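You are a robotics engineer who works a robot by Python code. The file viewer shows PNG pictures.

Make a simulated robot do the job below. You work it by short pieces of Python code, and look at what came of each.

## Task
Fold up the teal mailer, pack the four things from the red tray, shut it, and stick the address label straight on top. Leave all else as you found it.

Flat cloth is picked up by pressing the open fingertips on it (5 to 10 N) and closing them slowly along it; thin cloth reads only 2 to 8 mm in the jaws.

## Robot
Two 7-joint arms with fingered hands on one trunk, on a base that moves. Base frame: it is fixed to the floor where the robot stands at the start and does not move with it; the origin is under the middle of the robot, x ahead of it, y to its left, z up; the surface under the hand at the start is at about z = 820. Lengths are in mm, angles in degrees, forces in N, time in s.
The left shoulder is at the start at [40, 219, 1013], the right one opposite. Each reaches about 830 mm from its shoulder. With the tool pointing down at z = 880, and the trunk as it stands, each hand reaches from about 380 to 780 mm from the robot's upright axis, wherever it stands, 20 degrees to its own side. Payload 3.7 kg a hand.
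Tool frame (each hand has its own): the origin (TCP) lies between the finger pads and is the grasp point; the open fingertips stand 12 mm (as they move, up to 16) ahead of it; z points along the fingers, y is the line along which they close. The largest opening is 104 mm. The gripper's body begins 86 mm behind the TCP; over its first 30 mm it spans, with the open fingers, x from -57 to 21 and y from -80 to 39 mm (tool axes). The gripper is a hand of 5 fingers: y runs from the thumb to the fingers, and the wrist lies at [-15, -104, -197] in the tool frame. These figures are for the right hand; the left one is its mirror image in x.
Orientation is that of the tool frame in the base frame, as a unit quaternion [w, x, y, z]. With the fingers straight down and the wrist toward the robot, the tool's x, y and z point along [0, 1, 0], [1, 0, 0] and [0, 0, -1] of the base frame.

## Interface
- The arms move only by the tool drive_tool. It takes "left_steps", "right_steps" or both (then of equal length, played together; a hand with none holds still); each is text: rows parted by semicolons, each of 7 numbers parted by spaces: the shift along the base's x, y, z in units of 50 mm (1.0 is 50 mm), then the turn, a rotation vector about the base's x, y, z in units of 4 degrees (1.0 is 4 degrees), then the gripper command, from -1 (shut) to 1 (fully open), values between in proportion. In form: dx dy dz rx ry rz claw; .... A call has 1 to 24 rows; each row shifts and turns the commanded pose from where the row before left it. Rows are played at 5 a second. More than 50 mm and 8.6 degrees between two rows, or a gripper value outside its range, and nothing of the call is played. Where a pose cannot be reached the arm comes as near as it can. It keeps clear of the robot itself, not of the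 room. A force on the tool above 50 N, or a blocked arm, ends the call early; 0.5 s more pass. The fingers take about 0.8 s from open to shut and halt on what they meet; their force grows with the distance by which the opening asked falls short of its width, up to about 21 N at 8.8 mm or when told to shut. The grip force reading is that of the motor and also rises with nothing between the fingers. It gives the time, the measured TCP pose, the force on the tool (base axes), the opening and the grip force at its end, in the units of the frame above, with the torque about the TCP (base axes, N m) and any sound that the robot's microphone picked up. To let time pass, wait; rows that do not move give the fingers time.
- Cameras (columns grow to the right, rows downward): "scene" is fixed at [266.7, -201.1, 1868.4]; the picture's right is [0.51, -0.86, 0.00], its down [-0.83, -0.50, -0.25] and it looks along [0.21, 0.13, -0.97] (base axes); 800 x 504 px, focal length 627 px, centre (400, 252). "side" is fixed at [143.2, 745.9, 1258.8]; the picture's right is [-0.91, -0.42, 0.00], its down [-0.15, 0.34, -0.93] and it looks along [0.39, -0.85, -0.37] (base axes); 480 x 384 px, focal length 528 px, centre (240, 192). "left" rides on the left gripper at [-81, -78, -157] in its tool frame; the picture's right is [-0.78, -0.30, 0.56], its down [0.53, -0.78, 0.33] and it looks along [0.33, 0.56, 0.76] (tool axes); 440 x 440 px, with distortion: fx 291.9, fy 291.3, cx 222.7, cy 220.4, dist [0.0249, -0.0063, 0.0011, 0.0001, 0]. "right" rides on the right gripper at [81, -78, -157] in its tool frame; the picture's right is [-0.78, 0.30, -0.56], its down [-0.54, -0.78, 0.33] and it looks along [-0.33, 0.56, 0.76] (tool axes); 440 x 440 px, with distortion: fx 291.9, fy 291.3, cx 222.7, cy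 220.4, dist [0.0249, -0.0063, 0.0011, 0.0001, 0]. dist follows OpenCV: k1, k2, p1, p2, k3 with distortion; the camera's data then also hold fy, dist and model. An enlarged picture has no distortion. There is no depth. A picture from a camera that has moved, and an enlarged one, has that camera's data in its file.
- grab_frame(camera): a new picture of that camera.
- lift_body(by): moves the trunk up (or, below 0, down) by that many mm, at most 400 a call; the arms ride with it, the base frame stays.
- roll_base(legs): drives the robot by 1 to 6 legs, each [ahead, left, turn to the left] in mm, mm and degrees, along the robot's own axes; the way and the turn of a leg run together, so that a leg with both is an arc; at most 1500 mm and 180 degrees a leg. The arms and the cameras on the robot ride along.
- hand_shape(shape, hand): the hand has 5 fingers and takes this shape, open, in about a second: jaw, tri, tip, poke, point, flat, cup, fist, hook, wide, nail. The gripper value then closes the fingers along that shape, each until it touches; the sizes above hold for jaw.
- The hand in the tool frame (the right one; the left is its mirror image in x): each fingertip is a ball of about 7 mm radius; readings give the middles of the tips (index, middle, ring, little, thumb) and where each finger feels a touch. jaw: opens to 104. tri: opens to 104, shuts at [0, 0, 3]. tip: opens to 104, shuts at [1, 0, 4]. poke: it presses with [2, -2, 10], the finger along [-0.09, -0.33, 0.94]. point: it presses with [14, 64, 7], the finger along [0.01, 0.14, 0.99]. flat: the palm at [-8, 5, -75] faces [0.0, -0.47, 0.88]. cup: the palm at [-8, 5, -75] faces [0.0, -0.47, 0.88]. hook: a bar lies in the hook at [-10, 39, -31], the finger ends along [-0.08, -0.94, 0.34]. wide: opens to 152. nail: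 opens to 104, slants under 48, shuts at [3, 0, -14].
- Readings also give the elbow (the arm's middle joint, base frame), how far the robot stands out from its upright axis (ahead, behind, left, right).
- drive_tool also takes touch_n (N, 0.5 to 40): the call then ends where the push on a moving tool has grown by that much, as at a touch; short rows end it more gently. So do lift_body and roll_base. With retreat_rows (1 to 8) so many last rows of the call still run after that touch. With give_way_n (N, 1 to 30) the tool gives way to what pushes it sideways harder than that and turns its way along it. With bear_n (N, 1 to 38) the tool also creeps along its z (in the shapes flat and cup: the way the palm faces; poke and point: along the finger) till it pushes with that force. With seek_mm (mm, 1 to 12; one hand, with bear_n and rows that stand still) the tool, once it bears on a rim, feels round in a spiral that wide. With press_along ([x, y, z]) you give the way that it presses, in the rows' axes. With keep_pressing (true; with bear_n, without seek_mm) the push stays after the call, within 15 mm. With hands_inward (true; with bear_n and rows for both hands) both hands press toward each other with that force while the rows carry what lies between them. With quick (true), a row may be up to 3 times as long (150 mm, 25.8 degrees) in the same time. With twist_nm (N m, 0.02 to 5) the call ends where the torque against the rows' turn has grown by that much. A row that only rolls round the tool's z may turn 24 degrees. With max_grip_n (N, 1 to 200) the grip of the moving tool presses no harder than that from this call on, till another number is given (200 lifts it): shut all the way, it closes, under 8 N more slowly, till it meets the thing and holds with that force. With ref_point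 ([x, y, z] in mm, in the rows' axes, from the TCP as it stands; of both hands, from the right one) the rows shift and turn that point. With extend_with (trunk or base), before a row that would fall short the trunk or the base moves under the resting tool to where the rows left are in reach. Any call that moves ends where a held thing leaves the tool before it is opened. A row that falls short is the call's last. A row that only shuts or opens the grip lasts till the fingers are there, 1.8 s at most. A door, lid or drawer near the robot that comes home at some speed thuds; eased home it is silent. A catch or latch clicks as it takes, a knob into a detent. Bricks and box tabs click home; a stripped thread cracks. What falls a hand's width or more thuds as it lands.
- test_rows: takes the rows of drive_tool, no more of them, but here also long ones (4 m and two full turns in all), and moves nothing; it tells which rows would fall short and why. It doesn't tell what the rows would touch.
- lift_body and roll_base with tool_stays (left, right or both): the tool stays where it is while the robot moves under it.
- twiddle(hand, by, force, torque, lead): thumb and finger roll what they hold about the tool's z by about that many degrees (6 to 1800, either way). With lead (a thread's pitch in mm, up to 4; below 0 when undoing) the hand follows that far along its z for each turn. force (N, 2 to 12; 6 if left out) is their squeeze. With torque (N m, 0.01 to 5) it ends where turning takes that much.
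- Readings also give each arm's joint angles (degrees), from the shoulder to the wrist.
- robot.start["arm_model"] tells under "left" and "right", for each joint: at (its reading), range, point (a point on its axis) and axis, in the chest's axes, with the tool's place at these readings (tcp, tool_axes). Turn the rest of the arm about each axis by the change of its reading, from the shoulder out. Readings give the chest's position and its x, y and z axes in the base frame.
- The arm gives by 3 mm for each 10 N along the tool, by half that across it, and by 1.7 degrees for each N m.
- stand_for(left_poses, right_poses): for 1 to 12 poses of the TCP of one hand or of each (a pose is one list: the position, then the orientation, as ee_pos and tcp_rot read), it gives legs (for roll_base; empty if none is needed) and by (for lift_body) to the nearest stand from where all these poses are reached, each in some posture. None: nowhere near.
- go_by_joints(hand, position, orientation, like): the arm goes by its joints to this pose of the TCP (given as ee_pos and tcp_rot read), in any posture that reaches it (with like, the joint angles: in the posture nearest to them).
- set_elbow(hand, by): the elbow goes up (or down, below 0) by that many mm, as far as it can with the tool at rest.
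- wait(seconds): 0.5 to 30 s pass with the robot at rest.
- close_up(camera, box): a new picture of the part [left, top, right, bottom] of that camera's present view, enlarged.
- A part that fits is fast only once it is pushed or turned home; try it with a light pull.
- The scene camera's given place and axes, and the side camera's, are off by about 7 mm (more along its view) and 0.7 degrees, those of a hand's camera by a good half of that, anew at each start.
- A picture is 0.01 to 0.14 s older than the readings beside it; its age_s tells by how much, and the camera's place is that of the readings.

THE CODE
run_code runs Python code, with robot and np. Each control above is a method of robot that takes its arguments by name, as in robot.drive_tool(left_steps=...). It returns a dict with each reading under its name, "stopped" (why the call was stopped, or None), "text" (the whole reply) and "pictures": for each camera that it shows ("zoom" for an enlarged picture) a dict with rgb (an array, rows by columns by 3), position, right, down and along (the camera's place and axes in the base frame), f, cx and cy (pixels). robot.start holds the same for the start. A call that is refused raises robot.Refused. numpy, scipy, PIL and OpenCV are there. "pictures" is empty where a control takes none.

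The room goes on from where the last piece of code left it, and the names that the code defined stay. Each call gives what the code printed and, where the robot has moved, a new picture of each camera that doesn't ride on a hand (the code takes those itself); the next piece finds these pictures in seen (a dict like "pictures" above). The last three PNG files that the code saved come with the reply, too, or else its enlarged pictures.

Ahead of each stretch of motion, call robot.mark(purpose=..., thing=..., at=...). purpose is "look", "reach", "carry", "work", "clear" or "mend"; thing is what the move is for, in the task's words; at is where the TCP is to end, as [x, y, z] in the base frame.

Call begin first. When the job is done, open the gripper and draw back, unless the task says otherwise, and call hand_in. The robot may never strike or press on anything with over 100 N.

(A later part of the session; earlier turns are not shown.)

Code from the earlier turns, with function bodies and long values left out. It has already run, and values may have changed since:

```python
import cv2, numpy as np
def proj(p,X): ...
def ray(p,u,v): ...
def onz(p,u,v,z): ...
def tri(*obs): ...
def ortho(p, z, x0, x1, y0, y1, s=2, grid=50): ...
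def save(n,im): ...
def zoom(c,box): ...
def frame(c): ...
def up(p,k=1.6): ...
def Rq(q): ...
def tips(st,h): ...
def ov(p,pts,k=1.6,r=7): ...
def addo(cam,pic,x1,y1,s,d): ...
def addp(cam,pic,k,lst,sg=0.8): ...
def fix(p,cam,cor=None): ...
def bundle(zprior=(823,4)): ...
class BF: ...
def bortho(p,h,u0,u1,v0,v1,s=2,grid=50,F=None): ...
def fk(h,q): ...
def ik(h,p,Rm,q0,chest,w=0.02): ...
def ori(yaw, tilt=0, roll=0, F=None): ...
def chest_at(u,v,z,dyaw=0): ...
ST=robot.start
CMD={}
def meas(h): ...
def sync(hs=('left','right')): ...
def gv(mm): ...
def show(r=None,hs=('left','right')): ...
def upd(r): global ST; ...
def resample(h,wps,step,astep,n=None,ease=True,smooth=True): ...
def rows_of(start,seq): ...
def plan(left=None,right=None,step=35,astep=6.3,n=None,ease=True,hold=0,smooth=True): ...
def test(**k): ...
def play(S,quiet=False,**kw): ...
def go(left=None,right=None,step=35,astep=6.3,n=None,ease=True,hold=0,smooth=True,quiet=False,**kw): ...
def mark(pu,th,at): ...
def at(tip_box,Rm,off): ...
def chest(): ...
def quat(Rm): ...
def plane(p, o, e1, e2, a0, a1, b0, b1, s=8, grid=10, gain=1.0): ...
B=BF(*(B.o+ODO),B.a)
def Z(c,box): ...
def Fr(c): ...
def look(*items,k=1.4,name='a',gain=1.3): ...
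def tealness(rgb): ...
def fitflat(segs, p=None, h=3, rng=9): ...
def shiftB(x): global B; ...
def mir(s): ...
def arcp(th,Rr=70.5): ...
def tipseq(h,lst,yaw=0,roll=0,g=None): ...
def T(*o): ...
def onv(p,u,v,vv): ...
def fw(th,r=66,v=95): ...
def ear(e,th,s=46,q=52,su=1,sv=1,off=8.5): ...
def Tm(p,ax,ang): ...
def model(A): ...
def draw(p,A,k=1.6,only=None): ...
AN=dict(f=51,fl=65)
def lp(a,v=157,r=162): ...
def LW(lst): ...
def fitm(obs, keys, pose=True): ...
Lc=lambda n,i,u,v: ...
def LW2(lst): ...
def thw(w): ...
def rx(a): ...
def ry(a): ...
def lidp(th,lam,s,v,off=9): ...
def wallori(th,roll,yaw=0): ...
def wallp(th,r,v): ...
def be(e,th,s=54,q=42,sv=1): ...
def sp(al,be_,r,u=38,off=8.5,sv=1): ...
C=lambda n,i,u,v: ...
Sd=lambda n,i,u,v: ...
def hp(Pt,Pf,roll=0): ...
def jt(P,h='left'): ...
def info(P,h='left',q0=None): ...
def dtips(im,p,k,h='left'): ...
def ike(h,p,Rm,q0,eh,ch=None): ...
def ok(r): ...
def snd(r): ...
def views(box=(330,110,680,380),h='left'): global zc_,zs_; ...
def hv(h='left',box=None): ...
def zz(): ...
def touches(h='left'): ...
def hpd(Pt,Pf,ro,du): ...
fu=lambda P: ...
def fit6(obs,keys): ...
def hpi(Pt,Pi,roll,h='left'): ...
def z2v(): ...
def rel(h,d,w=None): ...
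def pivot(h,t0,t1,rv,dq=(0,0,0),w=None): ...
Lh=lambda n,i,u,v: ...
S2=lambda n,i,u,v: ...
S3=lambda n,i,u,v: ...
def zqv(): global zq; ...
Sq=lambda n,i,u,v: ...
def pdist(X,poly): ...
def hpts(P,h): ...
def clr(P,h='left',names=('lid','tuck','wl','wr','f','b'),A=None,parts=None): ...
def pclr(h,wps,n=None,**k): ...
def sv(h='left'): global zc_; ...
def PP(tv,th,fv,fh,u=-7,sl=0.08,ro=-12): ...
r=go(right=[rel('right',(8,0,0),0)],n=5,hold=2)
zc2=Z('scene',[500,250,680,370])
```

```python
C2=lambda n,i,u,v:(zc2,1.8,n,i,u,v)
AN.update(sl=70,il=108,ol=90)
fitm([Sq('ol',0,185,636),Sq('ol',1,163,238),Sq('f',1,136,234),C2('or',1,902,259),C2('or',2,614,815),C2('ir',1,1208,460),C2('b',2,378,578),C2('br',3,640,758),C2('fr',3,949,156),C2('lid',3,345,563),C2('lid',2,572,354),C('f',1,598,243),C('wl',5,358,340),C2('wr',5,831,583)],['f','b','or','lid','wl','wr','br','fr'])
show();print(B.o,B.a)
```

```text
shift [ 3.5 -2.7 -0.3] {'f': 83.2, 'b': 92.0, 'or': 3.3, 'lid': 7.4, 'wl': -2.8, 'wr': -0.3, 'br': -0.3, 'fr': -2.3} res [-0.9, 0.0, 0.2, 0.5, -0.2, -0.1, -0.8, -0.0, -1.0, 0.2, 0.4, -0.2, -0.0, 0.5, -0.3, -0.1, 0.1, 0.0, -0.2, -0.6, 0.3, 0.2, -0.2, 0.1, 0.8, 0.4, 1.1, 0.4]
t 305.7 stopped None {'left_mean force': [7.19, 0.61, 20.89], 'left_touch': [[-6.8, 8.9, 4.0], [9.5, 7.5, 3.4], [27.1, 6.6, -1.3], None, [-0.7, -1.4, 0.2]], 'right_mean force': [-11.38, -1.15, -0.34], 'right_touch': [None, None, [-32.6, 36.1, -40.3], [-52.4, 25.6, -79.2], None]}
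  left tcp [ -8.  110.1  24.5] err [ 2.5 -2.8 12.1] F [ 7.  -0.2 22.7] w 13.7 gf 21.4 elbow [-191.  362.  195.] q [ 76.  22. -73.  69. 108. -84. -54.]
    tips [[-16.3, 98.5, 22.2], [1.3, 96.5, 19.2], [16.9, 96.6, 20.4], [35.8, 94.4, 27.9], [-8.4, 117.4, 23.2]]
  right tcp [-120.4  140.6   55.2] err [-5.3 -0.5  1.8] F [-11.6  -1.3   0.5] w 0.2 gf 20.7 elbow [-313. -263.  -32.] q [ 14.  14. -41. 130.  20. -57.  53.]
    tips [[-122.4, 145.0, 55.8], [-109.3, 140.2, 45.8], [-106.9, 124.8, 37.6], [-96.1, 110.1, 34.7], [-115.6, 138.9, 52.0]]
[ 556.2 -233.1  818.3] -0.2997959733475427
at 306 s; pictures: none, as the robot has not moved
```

```python
Bo=BF(566,-188,B.o[2],7.6)
def armclr(h,q,names=('lid','tuck','wl','wr'),A=None):
    co,cR=chest();pts=fk(h,q)[2]@cR.T+co;e=B.l(pts[3]);w=B.l(pts[5]);X=e+np.outer(np.linspace(0,1,12),w-e);M=model(A or AN)
    return min((round(float(pdist(X,M[n]).min()-45)),n) for n in names),Bo.l(pts[3]).round(0).astype(int).tolist()
def chk(h,wps,n=None,names=('lid','tuck','wl','wr','f','b'),every=1,A=None):
    S=plan(**{h:wps},n=n)[h];q=np.array(ST[h+'_joint angles'])
    for i,(p,Rm,g) in enumerate(S):
        q,e_,pts=ik(h,p,Rm,q,chest())
        if i%every==0 or i==len(S)-1: print(i,B.l(p).round(0),clr((p,Rm,(g+1)*52),h,names=names,A=A)[:2],armclr(h,q,A=A),q.round(0).astype(int).tolist(),'e%.0f'%e_)
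R0=CMD['right'][1]
RW=[(B.w([-150,120,57]),R0,0),(B.w([-178,10,62]),wallori(104,50,12),0),(B.w([-178,-130,75]),wallori(100,52,10),0),(B.w([-150,-225,95]),wallori(95,54,10),10),(B.w([-60,-250,115]),wallori(90,54,10),25),(B.w([25,-200,120]),wallori(88,52,10),35),(B.w([68,-110,105]),wallori(86,50,10),38),(B.w([76,-65,60]),wallori(86,50,10),38)]
chk('right',RW,names=('lid','tuck','wr','f','b','br','fr'))
```

```text
0 [-137.  131.   56.] [(3, 'fing', 'b'), (5, 'fing', 'lid')] ((106, 'lid'), [-374, -269, -34]) [12, 16, -41, 133, 20, -58, 53] e0
1 [-151.  118.   57.] [(18, 'fing', 'b'), (18, 'fing', 'lid')] ((121, 'lid'), [-388, -280, -35]) [9, 18, -40, 137, 19, -59, 53] e0
2 [-160.  100.   58.] [(28, 'fing', 'b'), (28, 'fing', 'lid')] ((134, 'lid'), [-405, -292, -34]) [6, 20, -39, 141, 19, -60, 55] e0
3 [-168.   77.   59.] [(31, 'fing', 'table'), (37, 'fing', 'b')] ((133, 'lid'), [-427, -303, -33]) [2, 22, -34, 142, 23, -57, 52] e11
4 [-174.   51.   60.] [(32, 'fing', 'table'), (44, 'fing', 'b')] ((126, 'wr'), [-457, -307, -33]) [-4, 22, -25, 142, 34, -55, 43] e25
5 [-178.   23.   61.] [(32, 'fing', 'table'), (49, 'fing', 'b')] ((123, 'wr'), [-496, -276, -40]) [-12, 15, -11, 142, 47, -60, 29] e35
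6 [-178.   -5.   63.] [(34, 'fing', 'table'), (50, 'fing', 'b')] ((127, 'wr'), [-508, -163, -47]) [-14, -6, 8, 142, 55, -81, 10] e40
7 [-178.  -34.   65.] [(35, 'fing', 'table'), (51, 'fing', 'b')] ((137, 'wr'), [-468, -90, -34]) [-6, -21, 25, 142, 58, -102, 1] e40
8 [-178.  -64.   68.] [(37, 'fing', 'table'), (51, 'fing', 'br')] ((154, 'wr'), [-440, -93, -36]) [-1, -21, 36, 142, 62, -111, 2] e37
9 [-178.  -96.   71.] [(40, 'fing', 'table'), (51, 'fing', 'br')] ((176, 'wr'), [-434, -127, -45]) [1, -15, 42, 142, 69, -113, 7] e32
10 [-178. -128.   75.] [(44, 'fing', 'table'), (55, 'fing', 'br')] ((201, 'wr'), [-436, -166, -51]) [1, -8, 46, 142, 76, -113, 12] e24
11 [-174. -164.   80.] [(48, 'fing', 'table'), (61, 'fing', 'br')] ((226, 'wr'), [-437, -207, -52]) [0, -1, 50, 142, 81, -113, 18] e10
12 [-164. -200.   87.] [(55, 'fing', 'table'), (72, 'fing', 'br')] ((244, 'wr'), [-433, -247, -48]) [1, 6, 53, 139, 85, -113, 22] e0
13 [-151. -224.   95.] [(62, 'fing', 'table'), (78, 'fing', 'br')] ((251, 'wr'), [-423, -279, -40]) [3, 12, 54, 134, 87, -113, 24] e0
14 [-126. -238.  103.] [(69, 'fing', 'table'), (72, 'fing', 'br')] ((245, 'wr'), [-402, -302, -30]) [7, 17, 51, 128, 86, -113, 26] e0
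15 [ -90. -247.  111.] [(66, 'fing', 'wr'), (72, 'fing', 'br')] ((232, 'wr'), [-376, -322, -16]) [13, 21, 45, 121, 83, -112, 27] e0
16 [ -57. -250.  115.] [(68, 'fing', 'wr'), (79, 'thumb', 'wr')] ((219, 'wr'), [-353, -334, -3]) [18, 23, 40, 115, 79, -111, 27] e0
17 [ -27. -241.  118.] [(69, 'thumb', 'wr'), (74, 'fing', 'wr')] ((200, 'wr'), [-333, -336, 6]) [22, 24, 35, 111, 76, -109, 26] e0
18 [   1. -223.  119.] [(61, 'thumb', 'wr'), (79, 'fing', 'fr')] ((177, 'wr'), [-313, -332, 14]) [26, 24, 29, 107, 72, -106, 26] e0
19 [  22. -203.  120.] [(54, 'fing', 'fr'), (62, 'thumb', 'wr')] ((155, 'wr'), [-297, -326, 20]) [29, 23, 25, 105, 68, -104, 27] e0
20 [  38. -182.  119.] [(36, 'fing', 'fr'), (68, 'thumb', 'wr')] ((134, 'wr'), [-286, -318, 24]) [31, 21, 21, 103, 65, -103, 28] e0
21 [  51. -158.  116.] [(18, 'fing', 'fr'), (46, 'fing', 'f')] ((111, 'wr'), [-276, -306, 26]) [33, 19, 17, 102, 62, -101, 29] e0
22 [  61. -133.  111.] [(9, 'fing', 'fr'), (24, 'fing', 'f')] ((89, 'wr'), [-268, -295, 26]) [34, 17, 13, 101, 59, -99, 29] e0
23 [  67. -112.  106.] [(8, 'fing', 'fr'), (12, 'fing', 'f')] ((69, 'wr'), [-263, -284, 26]) [35, 15, 11, 100, 56, -97, 30] e0
24 [ 72. -95.  96.] [(9, 'fing', 'f'), (10, 'fing', 'fr')] ((54, 'wr'), [-263, -275, 22]) [34, 14, 9, 100, 54, -95, 30] e0
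25 [ 75. -79.  80.] [(10, 'fing', 'f'), (18, 'fing', 'fr')] ((40, 'wr'), [-268, -265, 16]) [33, 12, 7, 99, 52, -93, 29] e0
26 [ 76. -65.  60.] [(2, 'palm', 'fr'), (13, 'fing', 'f')] ((28, 'wr'), [-275, -256, 9]) [31, 10, 6, 98, 51, -90, 28] e0
at 306 s; pictures: none, as the robot has not moved
```

```python
RW=[(B.w([-142,122,57]),R0,0),(B.w([-146,30,60]),wallori(106,50,10),0),(B.w([-146,-90,68]),wallori(104,52,10),0),(B.w([-140,-200,88]),wallori(98,54,10),10),(B.w([-65,-240,112]),wallori(90,52,10),25),(B.w([25,-195,120]),wallori(88,50,10),35),(B.w([70,-108,108]),wallori(86,46,10),38),(B.w([78,-68,62]),wallori(86,46,10),38)]
chk('right',RW,names=('lid','tuck','wr','f','b','br','fr'),every=2);test(right=RW);print(jt(RW[-1],'right').round(0))
```

```text
0 [-136.  130.   56.] [(2, 'fing', 'b'), (4, 'fing', 'lid')] ((106, 'lid'), [-374, -271, -34]) [12, 16, -41, 133, 20, -58, 53] e0
2 [-144.   94.   58.] [(13, 'fing', 'b'), (14, 'fing', 'lid')] ((124, 'lid'), [-401, -295, -33]) [7, 20, -37, 139, 20, -59, 55] e0
4 [-146.   43.   60.] [(19, 'fing', 'b'), (20, 'fing', 'lid')] ((122, 'wr'), [-442, -323, -26]) [-1, 25, -26, 142, 28, -54, 51] e14
6 [-146.  -10.   62.] [(21, 'fing', 'b'), (21, 'fing', 'lid')] ((120, 'wr'), [-485, -339, -17]) [-10, 27, -9, 142, 49, -52, 37] e23
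8 [-146.  -69.   66.] [(20, 'fing', 'br'), (24, 'fing', 'wr')] ((145, 'wr'), [-517, -303, -28]) [-16, 19, 13, 142, 68, -65, 22] e19
10 [-145. -135.   74.] [(27, 'fing', 'br'), (35, 'fing', 'wr')] ((189, 'wr'), [-521, -304, -27]) [-16, 18, 30, 142, 80, -77, 21] e4
12 [-140. -197.   87.] [(52, 'fing', 'br'), (55, 'fing', 'table')] ((230, 'wr'), [-515, -342, -11]) [-16, 25, 42, 136, 91, -83, 22] e0
14 [ -92. -235.  106.] [(58, 'fing', 'wr'), (60, 'fing', 'br')] ((231, 'wr'), [-463, -399, 20]) [-6, 37, 38, 124, 93, -85, 28] e0
16 [ -30. -231.  116.] [(61, 'thumb', 'wr'), (66, 'fing', 'wr')] ((205, 'wr'), [-404, -422, 47]) [8, 44, 24, 113, 89, -84, 31] e0
18 [  21. -198.  120.] [(53, 'fing', 'fr'), (59, 'thumb', 'wr')] ((167, 'wr'), [-348, -414, 59]) [22, 43, 10, 106, 83, -83, 33] e0
20 [  52. -155.  117.] [(19, 'fing', 'fr'), (45, 'fing', 'f')] ((124, 'wr'), [-309, -395, 63]) [31, 39, -1, 103, 75, -82, 37] e0
22 [  69. -111.  109.] [(12, 'fing', 'fr'), (15, 'fing', 'f')] ((82, 'wr'), [-280, -372, 64]) [37, 34, -8, 101, 69, -82, 40] e0
24 [ 77. -81.  83.] [(13, 'fing', 'f'), (20, 'fing', 'fr')] ((52, 'wr'), [-276, -354, 53]) [36, 30, -12, 99, 64, -78, 39] e0
25 [ 78. -68.  62.] [(11, 'palm', 'fr'), (15, 'fing', 'f')] ((40, 'wr'), [-280, -345, 44]) [34, 29, -13, 98, 62, -76, 39] e0
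26 rows: right hand would fall short: row 5, 6, 7, 8, 9, 10, 11, 12, 13, 14 (row 5: joint 4 at its end (1 is at the shoulder); short by 19.0 mm and 2.0 degrees; another posture of the arm reaches the last pose; with extend_with the robot looks for a place from which the rows are in reach)
right fingertips at the last pose, as now bent (base frame): [[633.0, -297.0, 881.0], [641.0, -304.0, 868.0], [637.0, -320.0, 862.0], [645.0, -337.0, 859.0], [637.0, -304.0, 877.0]]
[[ 103.  -57.   62.]
 [ 104.  -68.   50.]
 [ 106.  -82.   40.]
 [ 109. -104.   40.]
 [  52.  -71.   62.]
 [  11. -234.  195.]
 [  23. -135.  234.]]
at 306 s; pictures: scene, side
```

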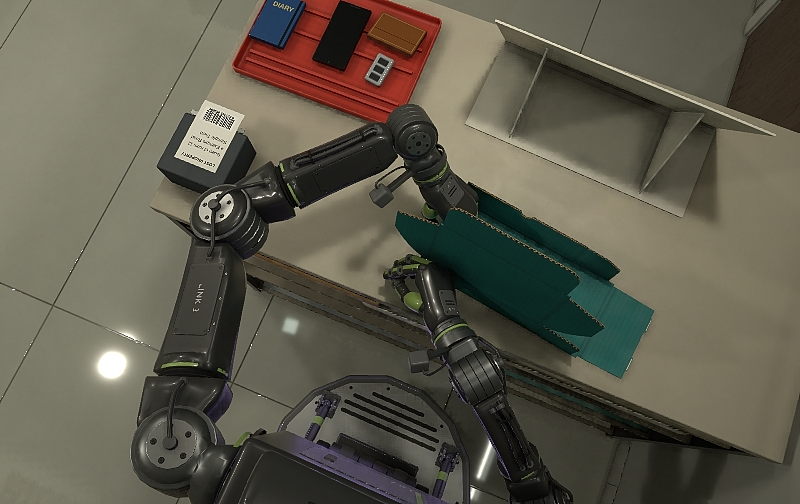

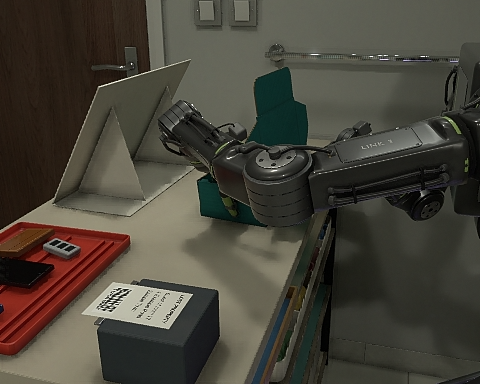

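```python
RW=[(B.w([-140,122,57]),wallori(103,50,17),0),(B.w([-146,30,58]),wallori(90,56,14),0),(B.w([-146,-90,62]),wallori(88,58,14),0),(B.w([-138,-200,85]),wallori(88,56,12),10),(B.w([-65,-238,110]),wallori(88,53,10),25),(B.w([25,-195,120]),wallori(88,50,10),35),(B.w([70,-108,108]),wallori(86,46,10),38),(B.w([78,-68,62]),wallori(86,46,10),38)]
chk('right',RW,names=('lid','tuck','wr','f','b','br','fr'),every=2);test(right=RW)
```

```text
0 [-134.  130.   56.] [(0, 'fing', 'b'), (5, 'fing', 'lid')] ((104, 'lid'), [-372, -263, -35]) [12, 14, -40, 133, 20, -61, 55] e0
2 [-143.   96.   57.] [(11, 'fing', 'b'), (14, 'fing', 'lid')] ((110, 'lid'), [-387, -286, -33]) [9, 18, -34, 138, 26, -65, 59] e0
4 [-146.   45.   58.] [(14, 'fing', 'b'), (18, 'fing', 'lid')] ((105, 'wr'), [-406, -332, -19]) [6, 27, -25, 141, 40, -65, 62] e0
6 [-146.   -9.   59.] [(15, 'fing', 'b'), (20, 'fing', 'lid')] ((103, 'wr'), [-437, -376, 3]) [-1, 35, -12, 142, 55, -61, 58] e2
8 [-146.  -67.   61.] [(15, 'fing', 'br'), (18, 'fing', 'b')] ((127, 'wr'), [-480, -411, 32]) [-11, 42, 3, 141, 71, -58, 49] e0
10 [-145. -133.   67.] [(16, 'fing', 'br'), (28, 'fing', 'wr')] ((169, 'wr'), [-519, -421, 50]) [-22, 44, 22, 138, 88, -61, 36] e0
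12 [-139. -196.   83.] [(45, 'fing', 'br'), (48, 'fing', 'table')] ((217, 'wr'), [-532, -426, 59]) [-25, 44, 36, 132, 99, -69, 29] e0
14 [ -92. -233.  104.] [(56, 'fing', 'br'), (58, 'fing', 'wr')] ((227, 'wr'), [-495, -454, 83]) [-18, 52, 35, 122, 102, -70, 29] e0
16 [ -30. -230.  115.] [(59, 'thumb', 'wr'), (65, 'fing', 'wr')] ((204, 'wr'), [-438, -474, 112]) [-1, 60, 18, 113, 101, -66, 30] e0
18 [  22. -198.  120.] [(53, 'fing', 'fr'), (59, 'thumb', 'wr')] ((167, 'wr'), [-374, -462, 110]) [21, 57, -1, 106, 93, -68, 34] e0
20 [  52. -155.  117.] [(19, 'fing', 'fr'), (45, 'fing', 'f')] ((126, 'wr'), [-326, -438, 103]) [33, 50, -12, 103, 84, -70, 39] e0
22 [  69. -111.  109.] [(12, 'fing', 'fr'), (15, 'fing', 'f')] ((86, 'wr'), [-291, -413, 98]) [40, 44, -20, 101, 76, -71, 43] e0
24 [ 77. -81.  83.] [(13, 'fing', 'f'), (20, 'fing', 'fr')] ((56, 'wr'), [-282, -394, 85]) [39, 40, -23, 99, 71, -68, 44] e0
25 [ 78. -68.  62.] [(11, 'palm', 'fr'), (15, 'fing', 'f')] ((44, 'wr'), [-283, -386, 76]) [38, 38, -25, 98, 69, -66, 43] e0
26 rows: every row is in reach
right fingertips at the last pose, as now bent (base frame): [[633.0, -296.0, 881.0], [641.0, -304.0, 868.0], [637.0, -320.0, 862.0], [645.0, -337.0, 858.0], [637.0, -304.0, 877.0]]
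at 306 s; pictures: scene, side
```

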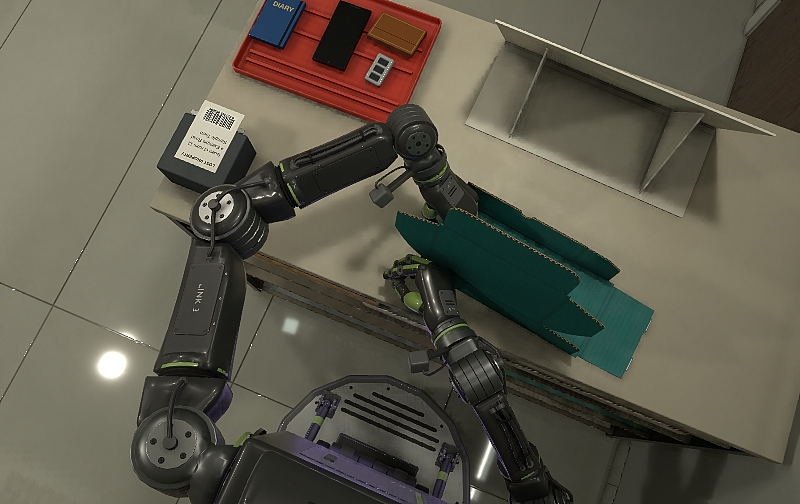

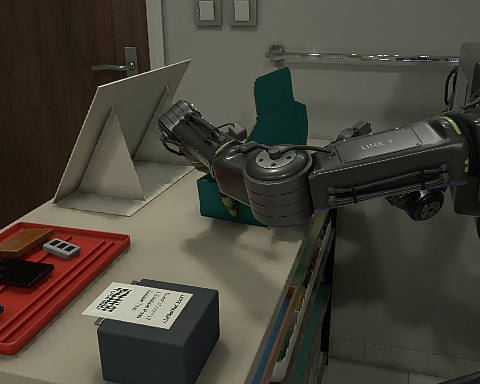

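```python
S=plan(right=RW)['right']
robot.mark(purpose='reach',thing='teal mailer: front wall',at=RW[-1][0].tolist())
r=ok(play({'right':S[:14]}));print(Bo.l(r['right_elbow']));show(hs=('left',));snd(r)
Srest=S[14:]
```

```text
t 309.6 stopped None {'left_touch': [[-7.6, 8.8, 3.7], [9.9, 8.0, 3.2], [27.1, 6.1, -0.9], None, [-0.7, -2.1, 0.5]]}
  right tcp [-123.5 -215.2   93.9] err [1.2 1.  1. ] F [-0.1  0.6  0.6] w 14.1 gf 0.0 elbow [-451. -478.   93.] q [-29.  52.  39. 129. 105. -64.  28.]
    tips [[-111.0, -205.7, 95.3], [-109.5, -216.0, 83.1], [-106.8, -228.0, 70.1], [-101.7, -244.9, 65.9], [-138.4, -215.5, 93.2]]
[-528.4 -454.7   92.6]
t 309.6 stopped None {'left_touch': [[-7.6, 8.8, 3.7], [9.9, 8.0, 3.2], [27.1, 6.1, -0.9], None, [-0.7, -2.1, 0.5]]}
  left tcp [ -8.1 109.7  24. ] err [ 2.4 -3.2 11.6] F [ 3.8  1.4 21. ] w 13.6 gf 21.4 elbow [-195.  363.  193.] q [ 76.  22. -73.  69. 108. -85. -54.]
    tips [[-16.4, 98.1, 21.7], [1.1, 96.1, 18.6], [16.8, 96.1, 19.9], [35.7, 93.9, 27.3], [-8.5, 117.0, 22.7]]
sound: []
at 310 s; pictures: scene, side
```

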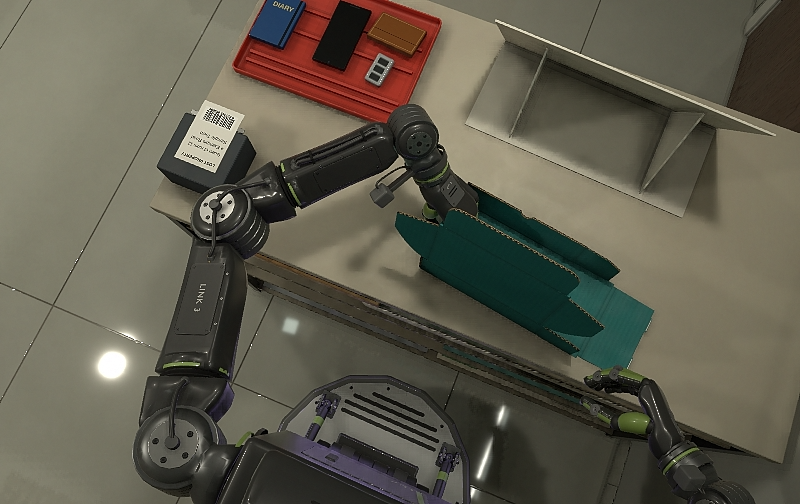

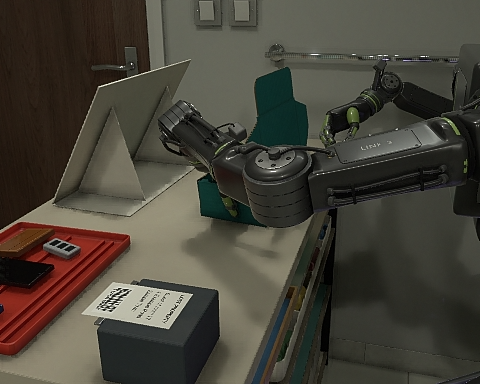

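```python
q=np.array(ST['right_joint angles'])
for p,Rm,g in Srest:
    q,e_,pts=ik('right',p,Rm,q,chest());print(B.l(p).round(0),armclr('right',q),Bo.l(pts[5]).round(0))
pr=hv('right')
```

```text
[ -92. -233.  104.] ((227, 'wr'), [-504, -472, 110]) [-232. -434.  211.]
[ -60. -238.  111.] ((220, 'wr'), [-478, -486, 131]) [-203. -441.  222.]
[ -30. -230.  115.] ((204, 'wr'), [-448, -495, 150]) [-172. -435.  229.]
[  -1. -215.  118.] ((185, 'wr'), [-412, -489, 143]) [-141. -423.  234.]
[  22. -198.  120.] ((167, 'wr'), [-380, -478, 131]) [-116. -407.  238.]
[  38. -179.  119.] ((148, 'wr'), [-354, -466, 124]) [ -96. -389.  241.]
[  52. -155.  117.] ((126, 'wr'), [-329, -452, 118]) [ -78. -365.  243.]
[  62. -131.  113.] ((105, 'wr'), [-308, -438, 114]) [ -63. -340.  243.]
[  69. -111.  109.] ((88, 'wr'), [-292, -426, 111]) [ -52. -319.  241.]
[ 74. -95. 100.] ((72, 'wr'), [-285, -416, 105]) [ -46. -303.  233.]
[ 77. -81.  83.] ((57, 'wr'), [-282, -408, 97]) [ -41. -290.  216.]
[ 78. -68.  62.] ((45, 'wr'), [-282, -399, 87]) [ -38. -277.  195.]
at 310 s; pictures: a.png
```

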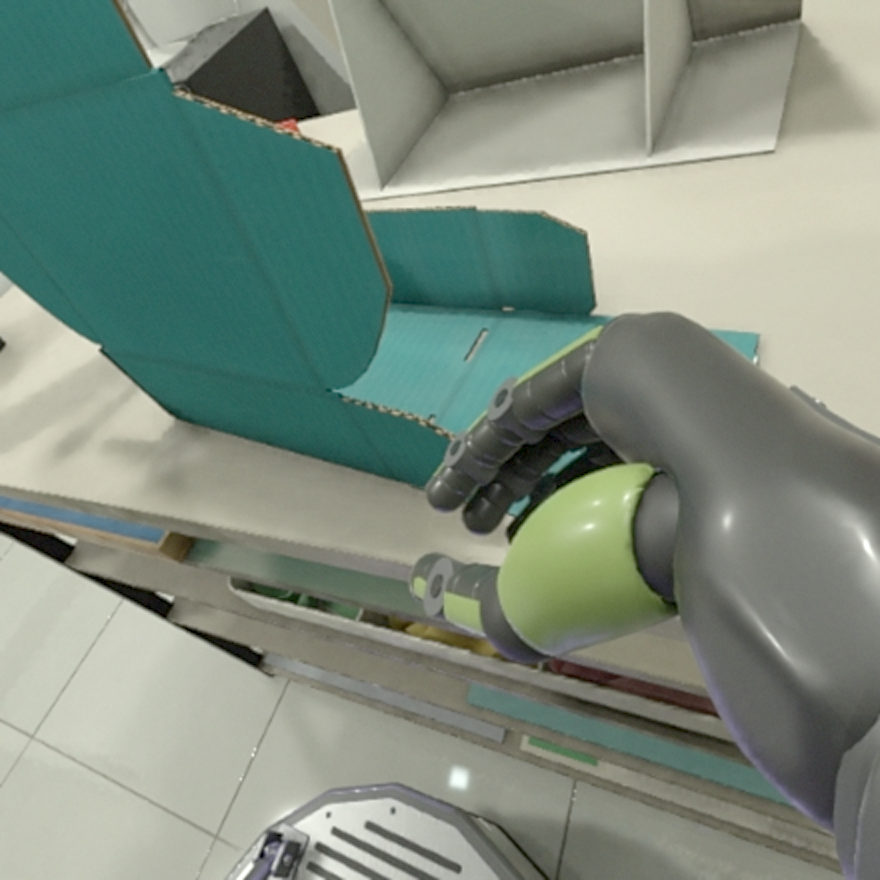

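```python
RW=[(B.w([-65,-208,106]),wallori(88,49,10),25),(B.w([20,-180,118]),wallori(88,46,10),35),(B.w([70,-108,108]),wallori(86,46,10),38),(B.w([78,-68,62]),wallori(86,46,10),38)]
chk('right',RW,names=('lid','tuck','wr','f','b','br','fr'),every=2)
r=ok(go(right=RW));print(Bo.l(r['right_elbow']));snd(r)
pr=hv('right');sv('right')
```

```text
0 [-104. -214.   98.] [(41, 'fing', 'br'), (48, 'fing', 'wr')] ((213, 'wr'), [-509, -470, 108]) [-25, 57, 35, 127, 102, -62, 30] e0
2 [ -55. -206.  108.] [(37, 'fing', 'wr'), (44, 'thumb', 'wr')] ((182, 'wr'), [-460, -497, 155]) [-13, 69, 20, 122, 101, -54, 35] e0
4 [   6. -187.  117.] [(43, 'thumb', 'wr'), (58, 'fing', 'fr')] ((152, 'wr'), [-386, -482, 137]) [21, 64, -7, 112, 93, -62, 38] e0
6 [  53. -143.  115.] [(14, 'fing', 'fr'), (34, 'fing', 'f')] ((112, 'wr'), [-319, -446, 116]) [37, 52, -19, 104, 83, -67, 42] e0
8 [ 73. -97. 101.] [(12, 'fing', 'f'), (12, 'fing', 'fr')] ((74, 'wr'), [-285, -416, 105]) [42, 45, -25, 100, 76, -67, 45] e0
10 [ 78. -68.  62.] [(11, 'palm', 'fr'), (15, 'fing', 'f')] ((45, 'wr'), [-282, -398, 86]) [40, 41, -29, 98, 71, -63, 45] e0
t 313.0 stopped None {'left_touch': [[-7.1, 8.8, 3.7], [10.6, 7.7, 3.1], [27.2, 6.2, -0.7], None, [-1.6, -2.4, 0.7]]}
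  right tcp [ 77.1 -66.6  61. ] err [-0.9  1.4 -1. ] F [-0.6 -1.   0.3] w 36.9 gf 0.1 elbow [-214. -398.   98.] q [ 42.  44. -33.  99.  73. -60.  46.]
    tips [[100.3, -55.0, 61.0], [101.8, -66.3, 48.3], [104.0, -81.7, 38.1], [109.5, -98.9, 37.3], [50.8, -69.1, 61.1]]
[-282.2 -407.9   98.4]
sound: []
at 313 s; pictures: scene, side, a.png, c.png
```

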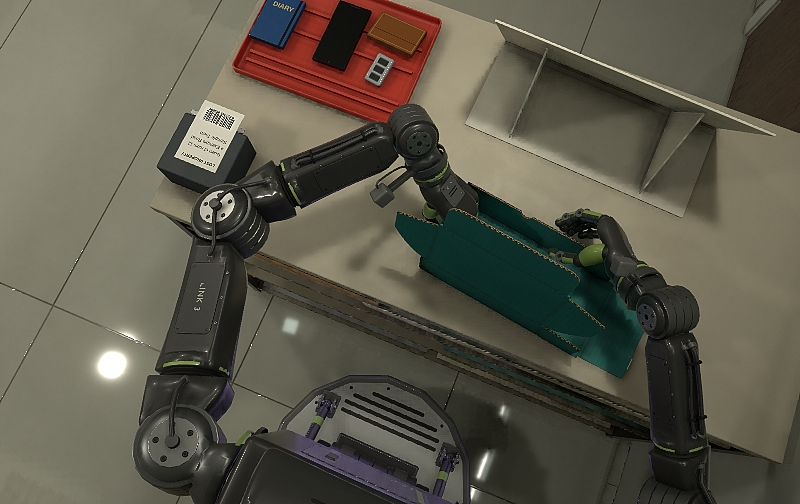

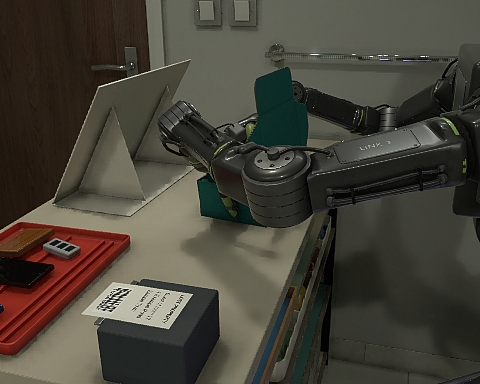

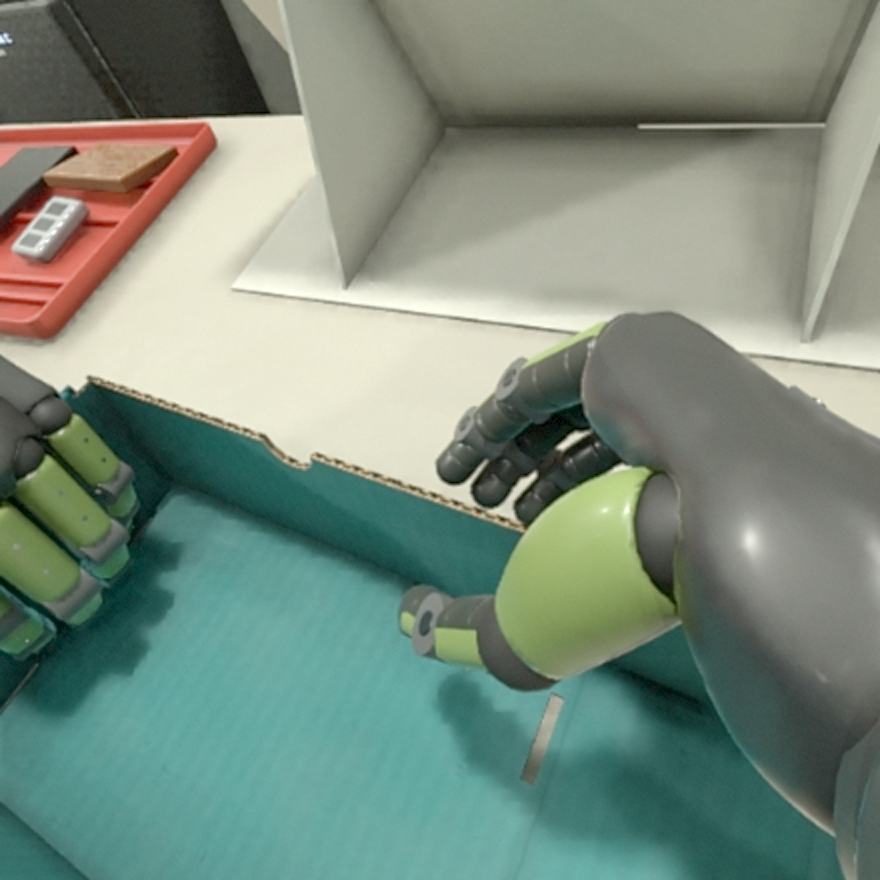

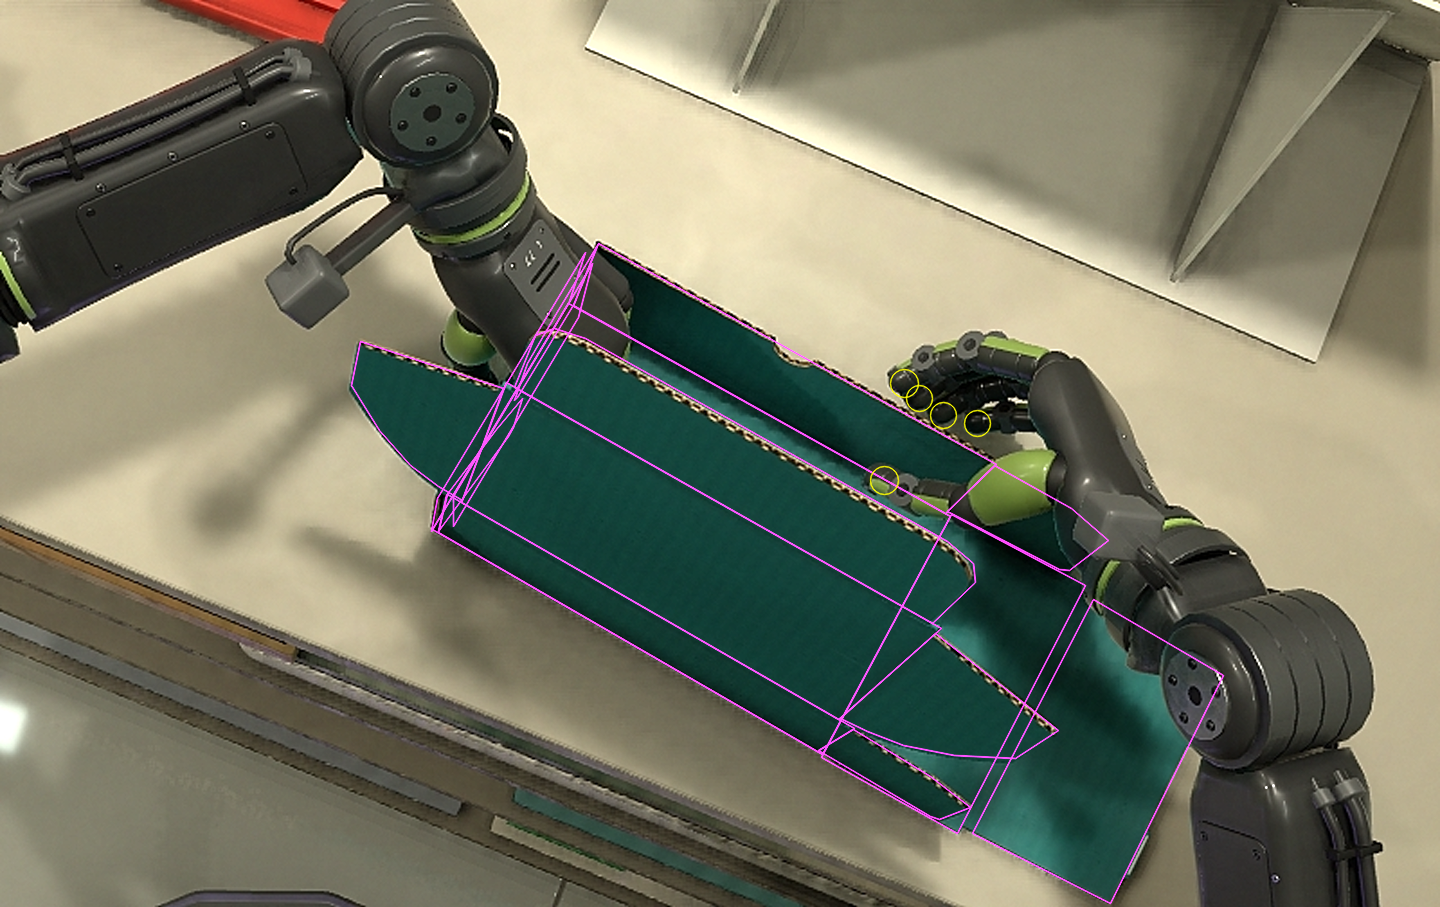

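```python
z1=Z('right',[0,300,70,370]);z2=Z('right',[50,215,120,285])
save('a',np.clip(255*(np.hstack([up(z1,1.7),up(z2,1.7)])/255.)**.5*1.4,0,255))
```

```text
at 313 s; pictures: a.png
```

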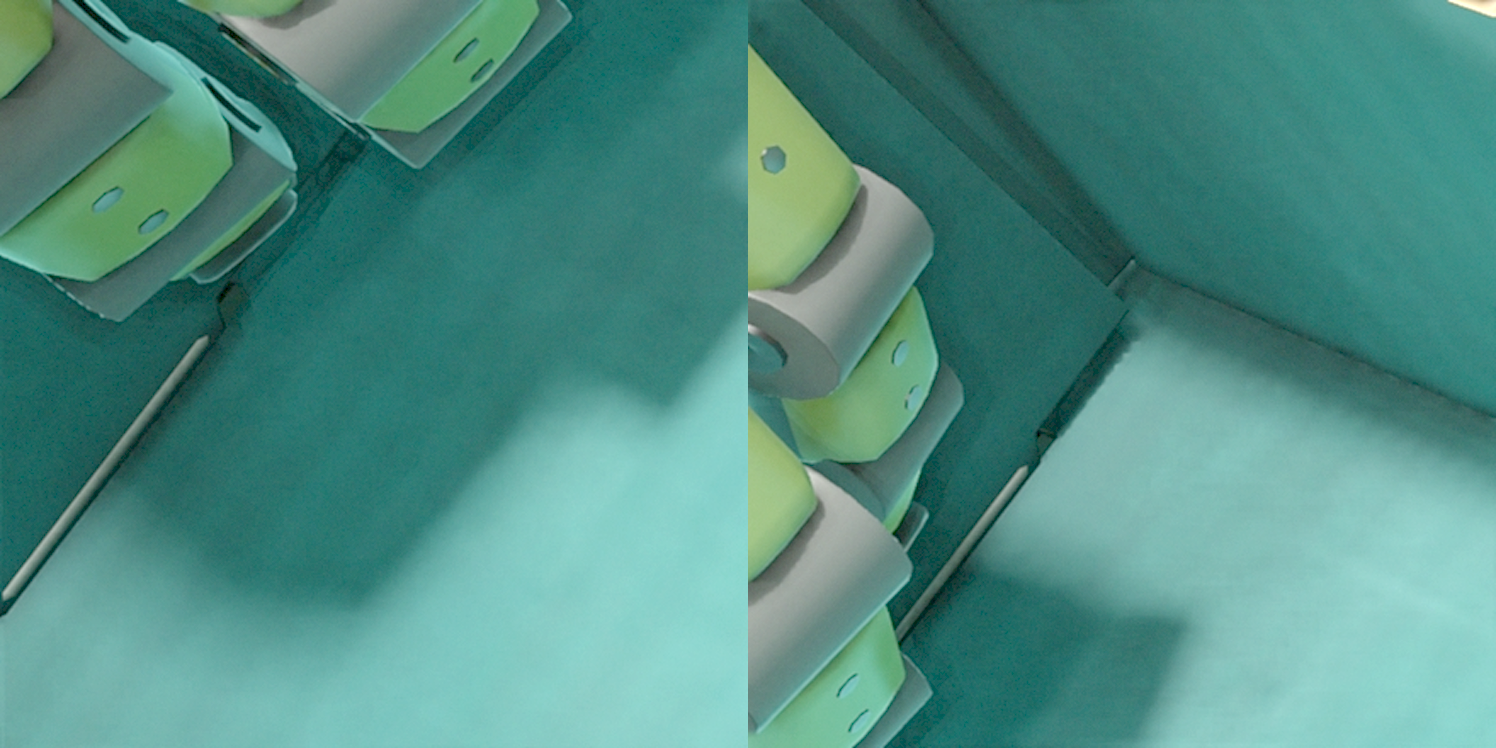

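```python
robot.mark(purpose='work',thing='teal mailer: front wall upright',at=B.w([68,-68,54]).tolist())
Rr=wallori(86,46,8)
r=ok(go(right=[(B.w([78.5,-68,62]),Rr,0)],n=3,hold=2));touches('right')
r=ok(go(left=[rel('left',(0,0,3),0)],n=2,max_grip_n=13))
r=go(right=[(B.w([77,-68,54]),Rr,0),(B.w([67,-68,53]),wallori(92,46,8),0)],n=7,hold=2);show();snd(r);touches('right')
zqv();pr=hv('right');sv('right')
```

```text
t 314.6 stopped None {'left_mean force': [2.72, 1.3, 21.78], 'left_touch': [[-6.3, 9.2, 2.8], [9.6, 8.1, 3.6], [27.1, 6.8, -0.9], None, [-0.5, -2.0, 1.5]], 'right_mean force': [0.63, -0.41, 0.38], 'right_touch': [[6.8, 2.6, 4.6], None, [-28.0, -2.5, 0.8], None, [-0.9, -2.1, 3.3]]}
  right tcp [ 78.3 -68.8  62.6] err [-0.2 -0.8  0.6] F [ 1.4 -1.9 -0.1] w 0.4 gf 17.3 elbow [-214. -397.   94.] q [ 42.  44. -33. 100.  71. -60.  49.]
    tips [[85.3, -60.6, 63.4], [85.3, -72.5, 51.7], [82.4, -87.3, 41.6], [87.0, -105.7, 41.1], [70.3, -68.2, 60.6]]
touch 0 [ 79.8 -60.4  64.1]
touch 2 [ 77.1 -88.   42.1]
touch 4 [ 75.8 -67.4  59.8]
t 315.5 stopped None {'left_touch': [[-6.1, 8.9, 3.4], [10.1, 8.6, 3.5], [26.5, 6.4, 0.0], None, [-1.1, -1.3, 0.6]], 'right_touch': [[2.1, 1.1, 4.7], [-10.3, 0.2, 4.2], [-27.0, -2.7, 0.8], None, [-1.2, -3.6, 1.6]]}
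  left tcp [ -7.9 109.7  24.8] err [ 2.6 -3.2  9.4] F [ 0.1 -0.8 14.6] w 14.9 gf 13.6 elbow [-194.  363.  192.] q [ 76.  22. -73.  70. 108. -85. -53.]
    tips [[-15.2, 96.4, 22.7], [1.2, 95.8, 19.2], [17.4, 96.0, 18.6], [35.9, 93.9, 27.8], [-8.2, 116.8, 24.0]]
t 317.6 stopped None {'left_mean force': [-0.72, 1.84, 13.09], 'left_touch': [[-6.7, 7.9, 2.6], [11.1, 7.1, 2.5], [26.7, 6.0, -0.5], None, [-2.6, -3.9, 0.7]], 'right_mean force': [7.32, -2.8, 9.05], 'right_touch': [[8.5, 4.3, 4.8], [-10.1, 1.0, 3.6], [-26.6, -4.6, 0.1], None, [2.4, 0.2, 1.8]]}
  right tcp [ 70.7 -69.2  59.4] err [ 3.7 -1.2  6.4] F [ 7.6 -3.4  9.2] w 0.0 gf 20.9 elbow [-233. -410.   91.] q [ 36.  46. -31. 105.  67. -53.  48.]
    tips [[77.3, -60.7, 60.8], [77.1, -73.5, 48.5], [75.5, -88.7, 39.0], [79.3, -106.6, 37.6], [65.7, -66.5, 60.5]]
t 317.6 stopped None {'left_mean force': [-0.72, 1.84, 13.09], 'left_touch': [[-6.7, 7.9, 2.6], [11.1, 7.1, 2.5], [26.7, 6.0, -0.5], None, [-2.6, -3.9, 0.7]], 'right_mean force': [7.32, -2.8, 9.05], 'right_touch': [[8.5, 4.3, 4.8], [-10.1, 1.0, 3.6], [-26.6, -4.6, 0.1], None, [2.4, 0.2, 1.8]]}
  left tcp [ -9.9 110.5  21. ] err [ 0.6 -2.4  5.6] F [-0.2  1.4 12.3] w 14.7 gf 13.0 elbow [-194.  363.  192.] q [ 76.  22. -73.  69. 108. -85. -54.]
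    tips [[-17.3, 99.7, 19.6], [-0.8, 96.7, 15.4], [15.4, 96.8, 14.8], [33.9, 94.6, 23.9], [-11.1, 118.7, 20.9]]
  right tcp [ 70.7 -69.2  59.4] err [ 3.7 -1.2  6.4] F [ 7.6 -3.4  9.2] w 0.0 gf 20.9 elbow [-233. -410.   91.] q [ 36.  46. -31. 105.  67. -53.  48.]
    tips [[77.3, -60.7, 60.8], [77.1, -73.5, 48.5], [75.5, -88.7, 39.0], [79.3, -106.6, 37.6], [65.7, -66.5, 60.5]]
sound: []
touch 0 [ 73.5 -59.4  62.4]
touch 1 [ 72.7 -73.4  49.7]
touch 2 [ 69.5 -87.9  40. ]
touch 4 [ 70.5 -66.2  59.9]
at 318 s; pictures: scene, side, b.png, a.png, c.png
```

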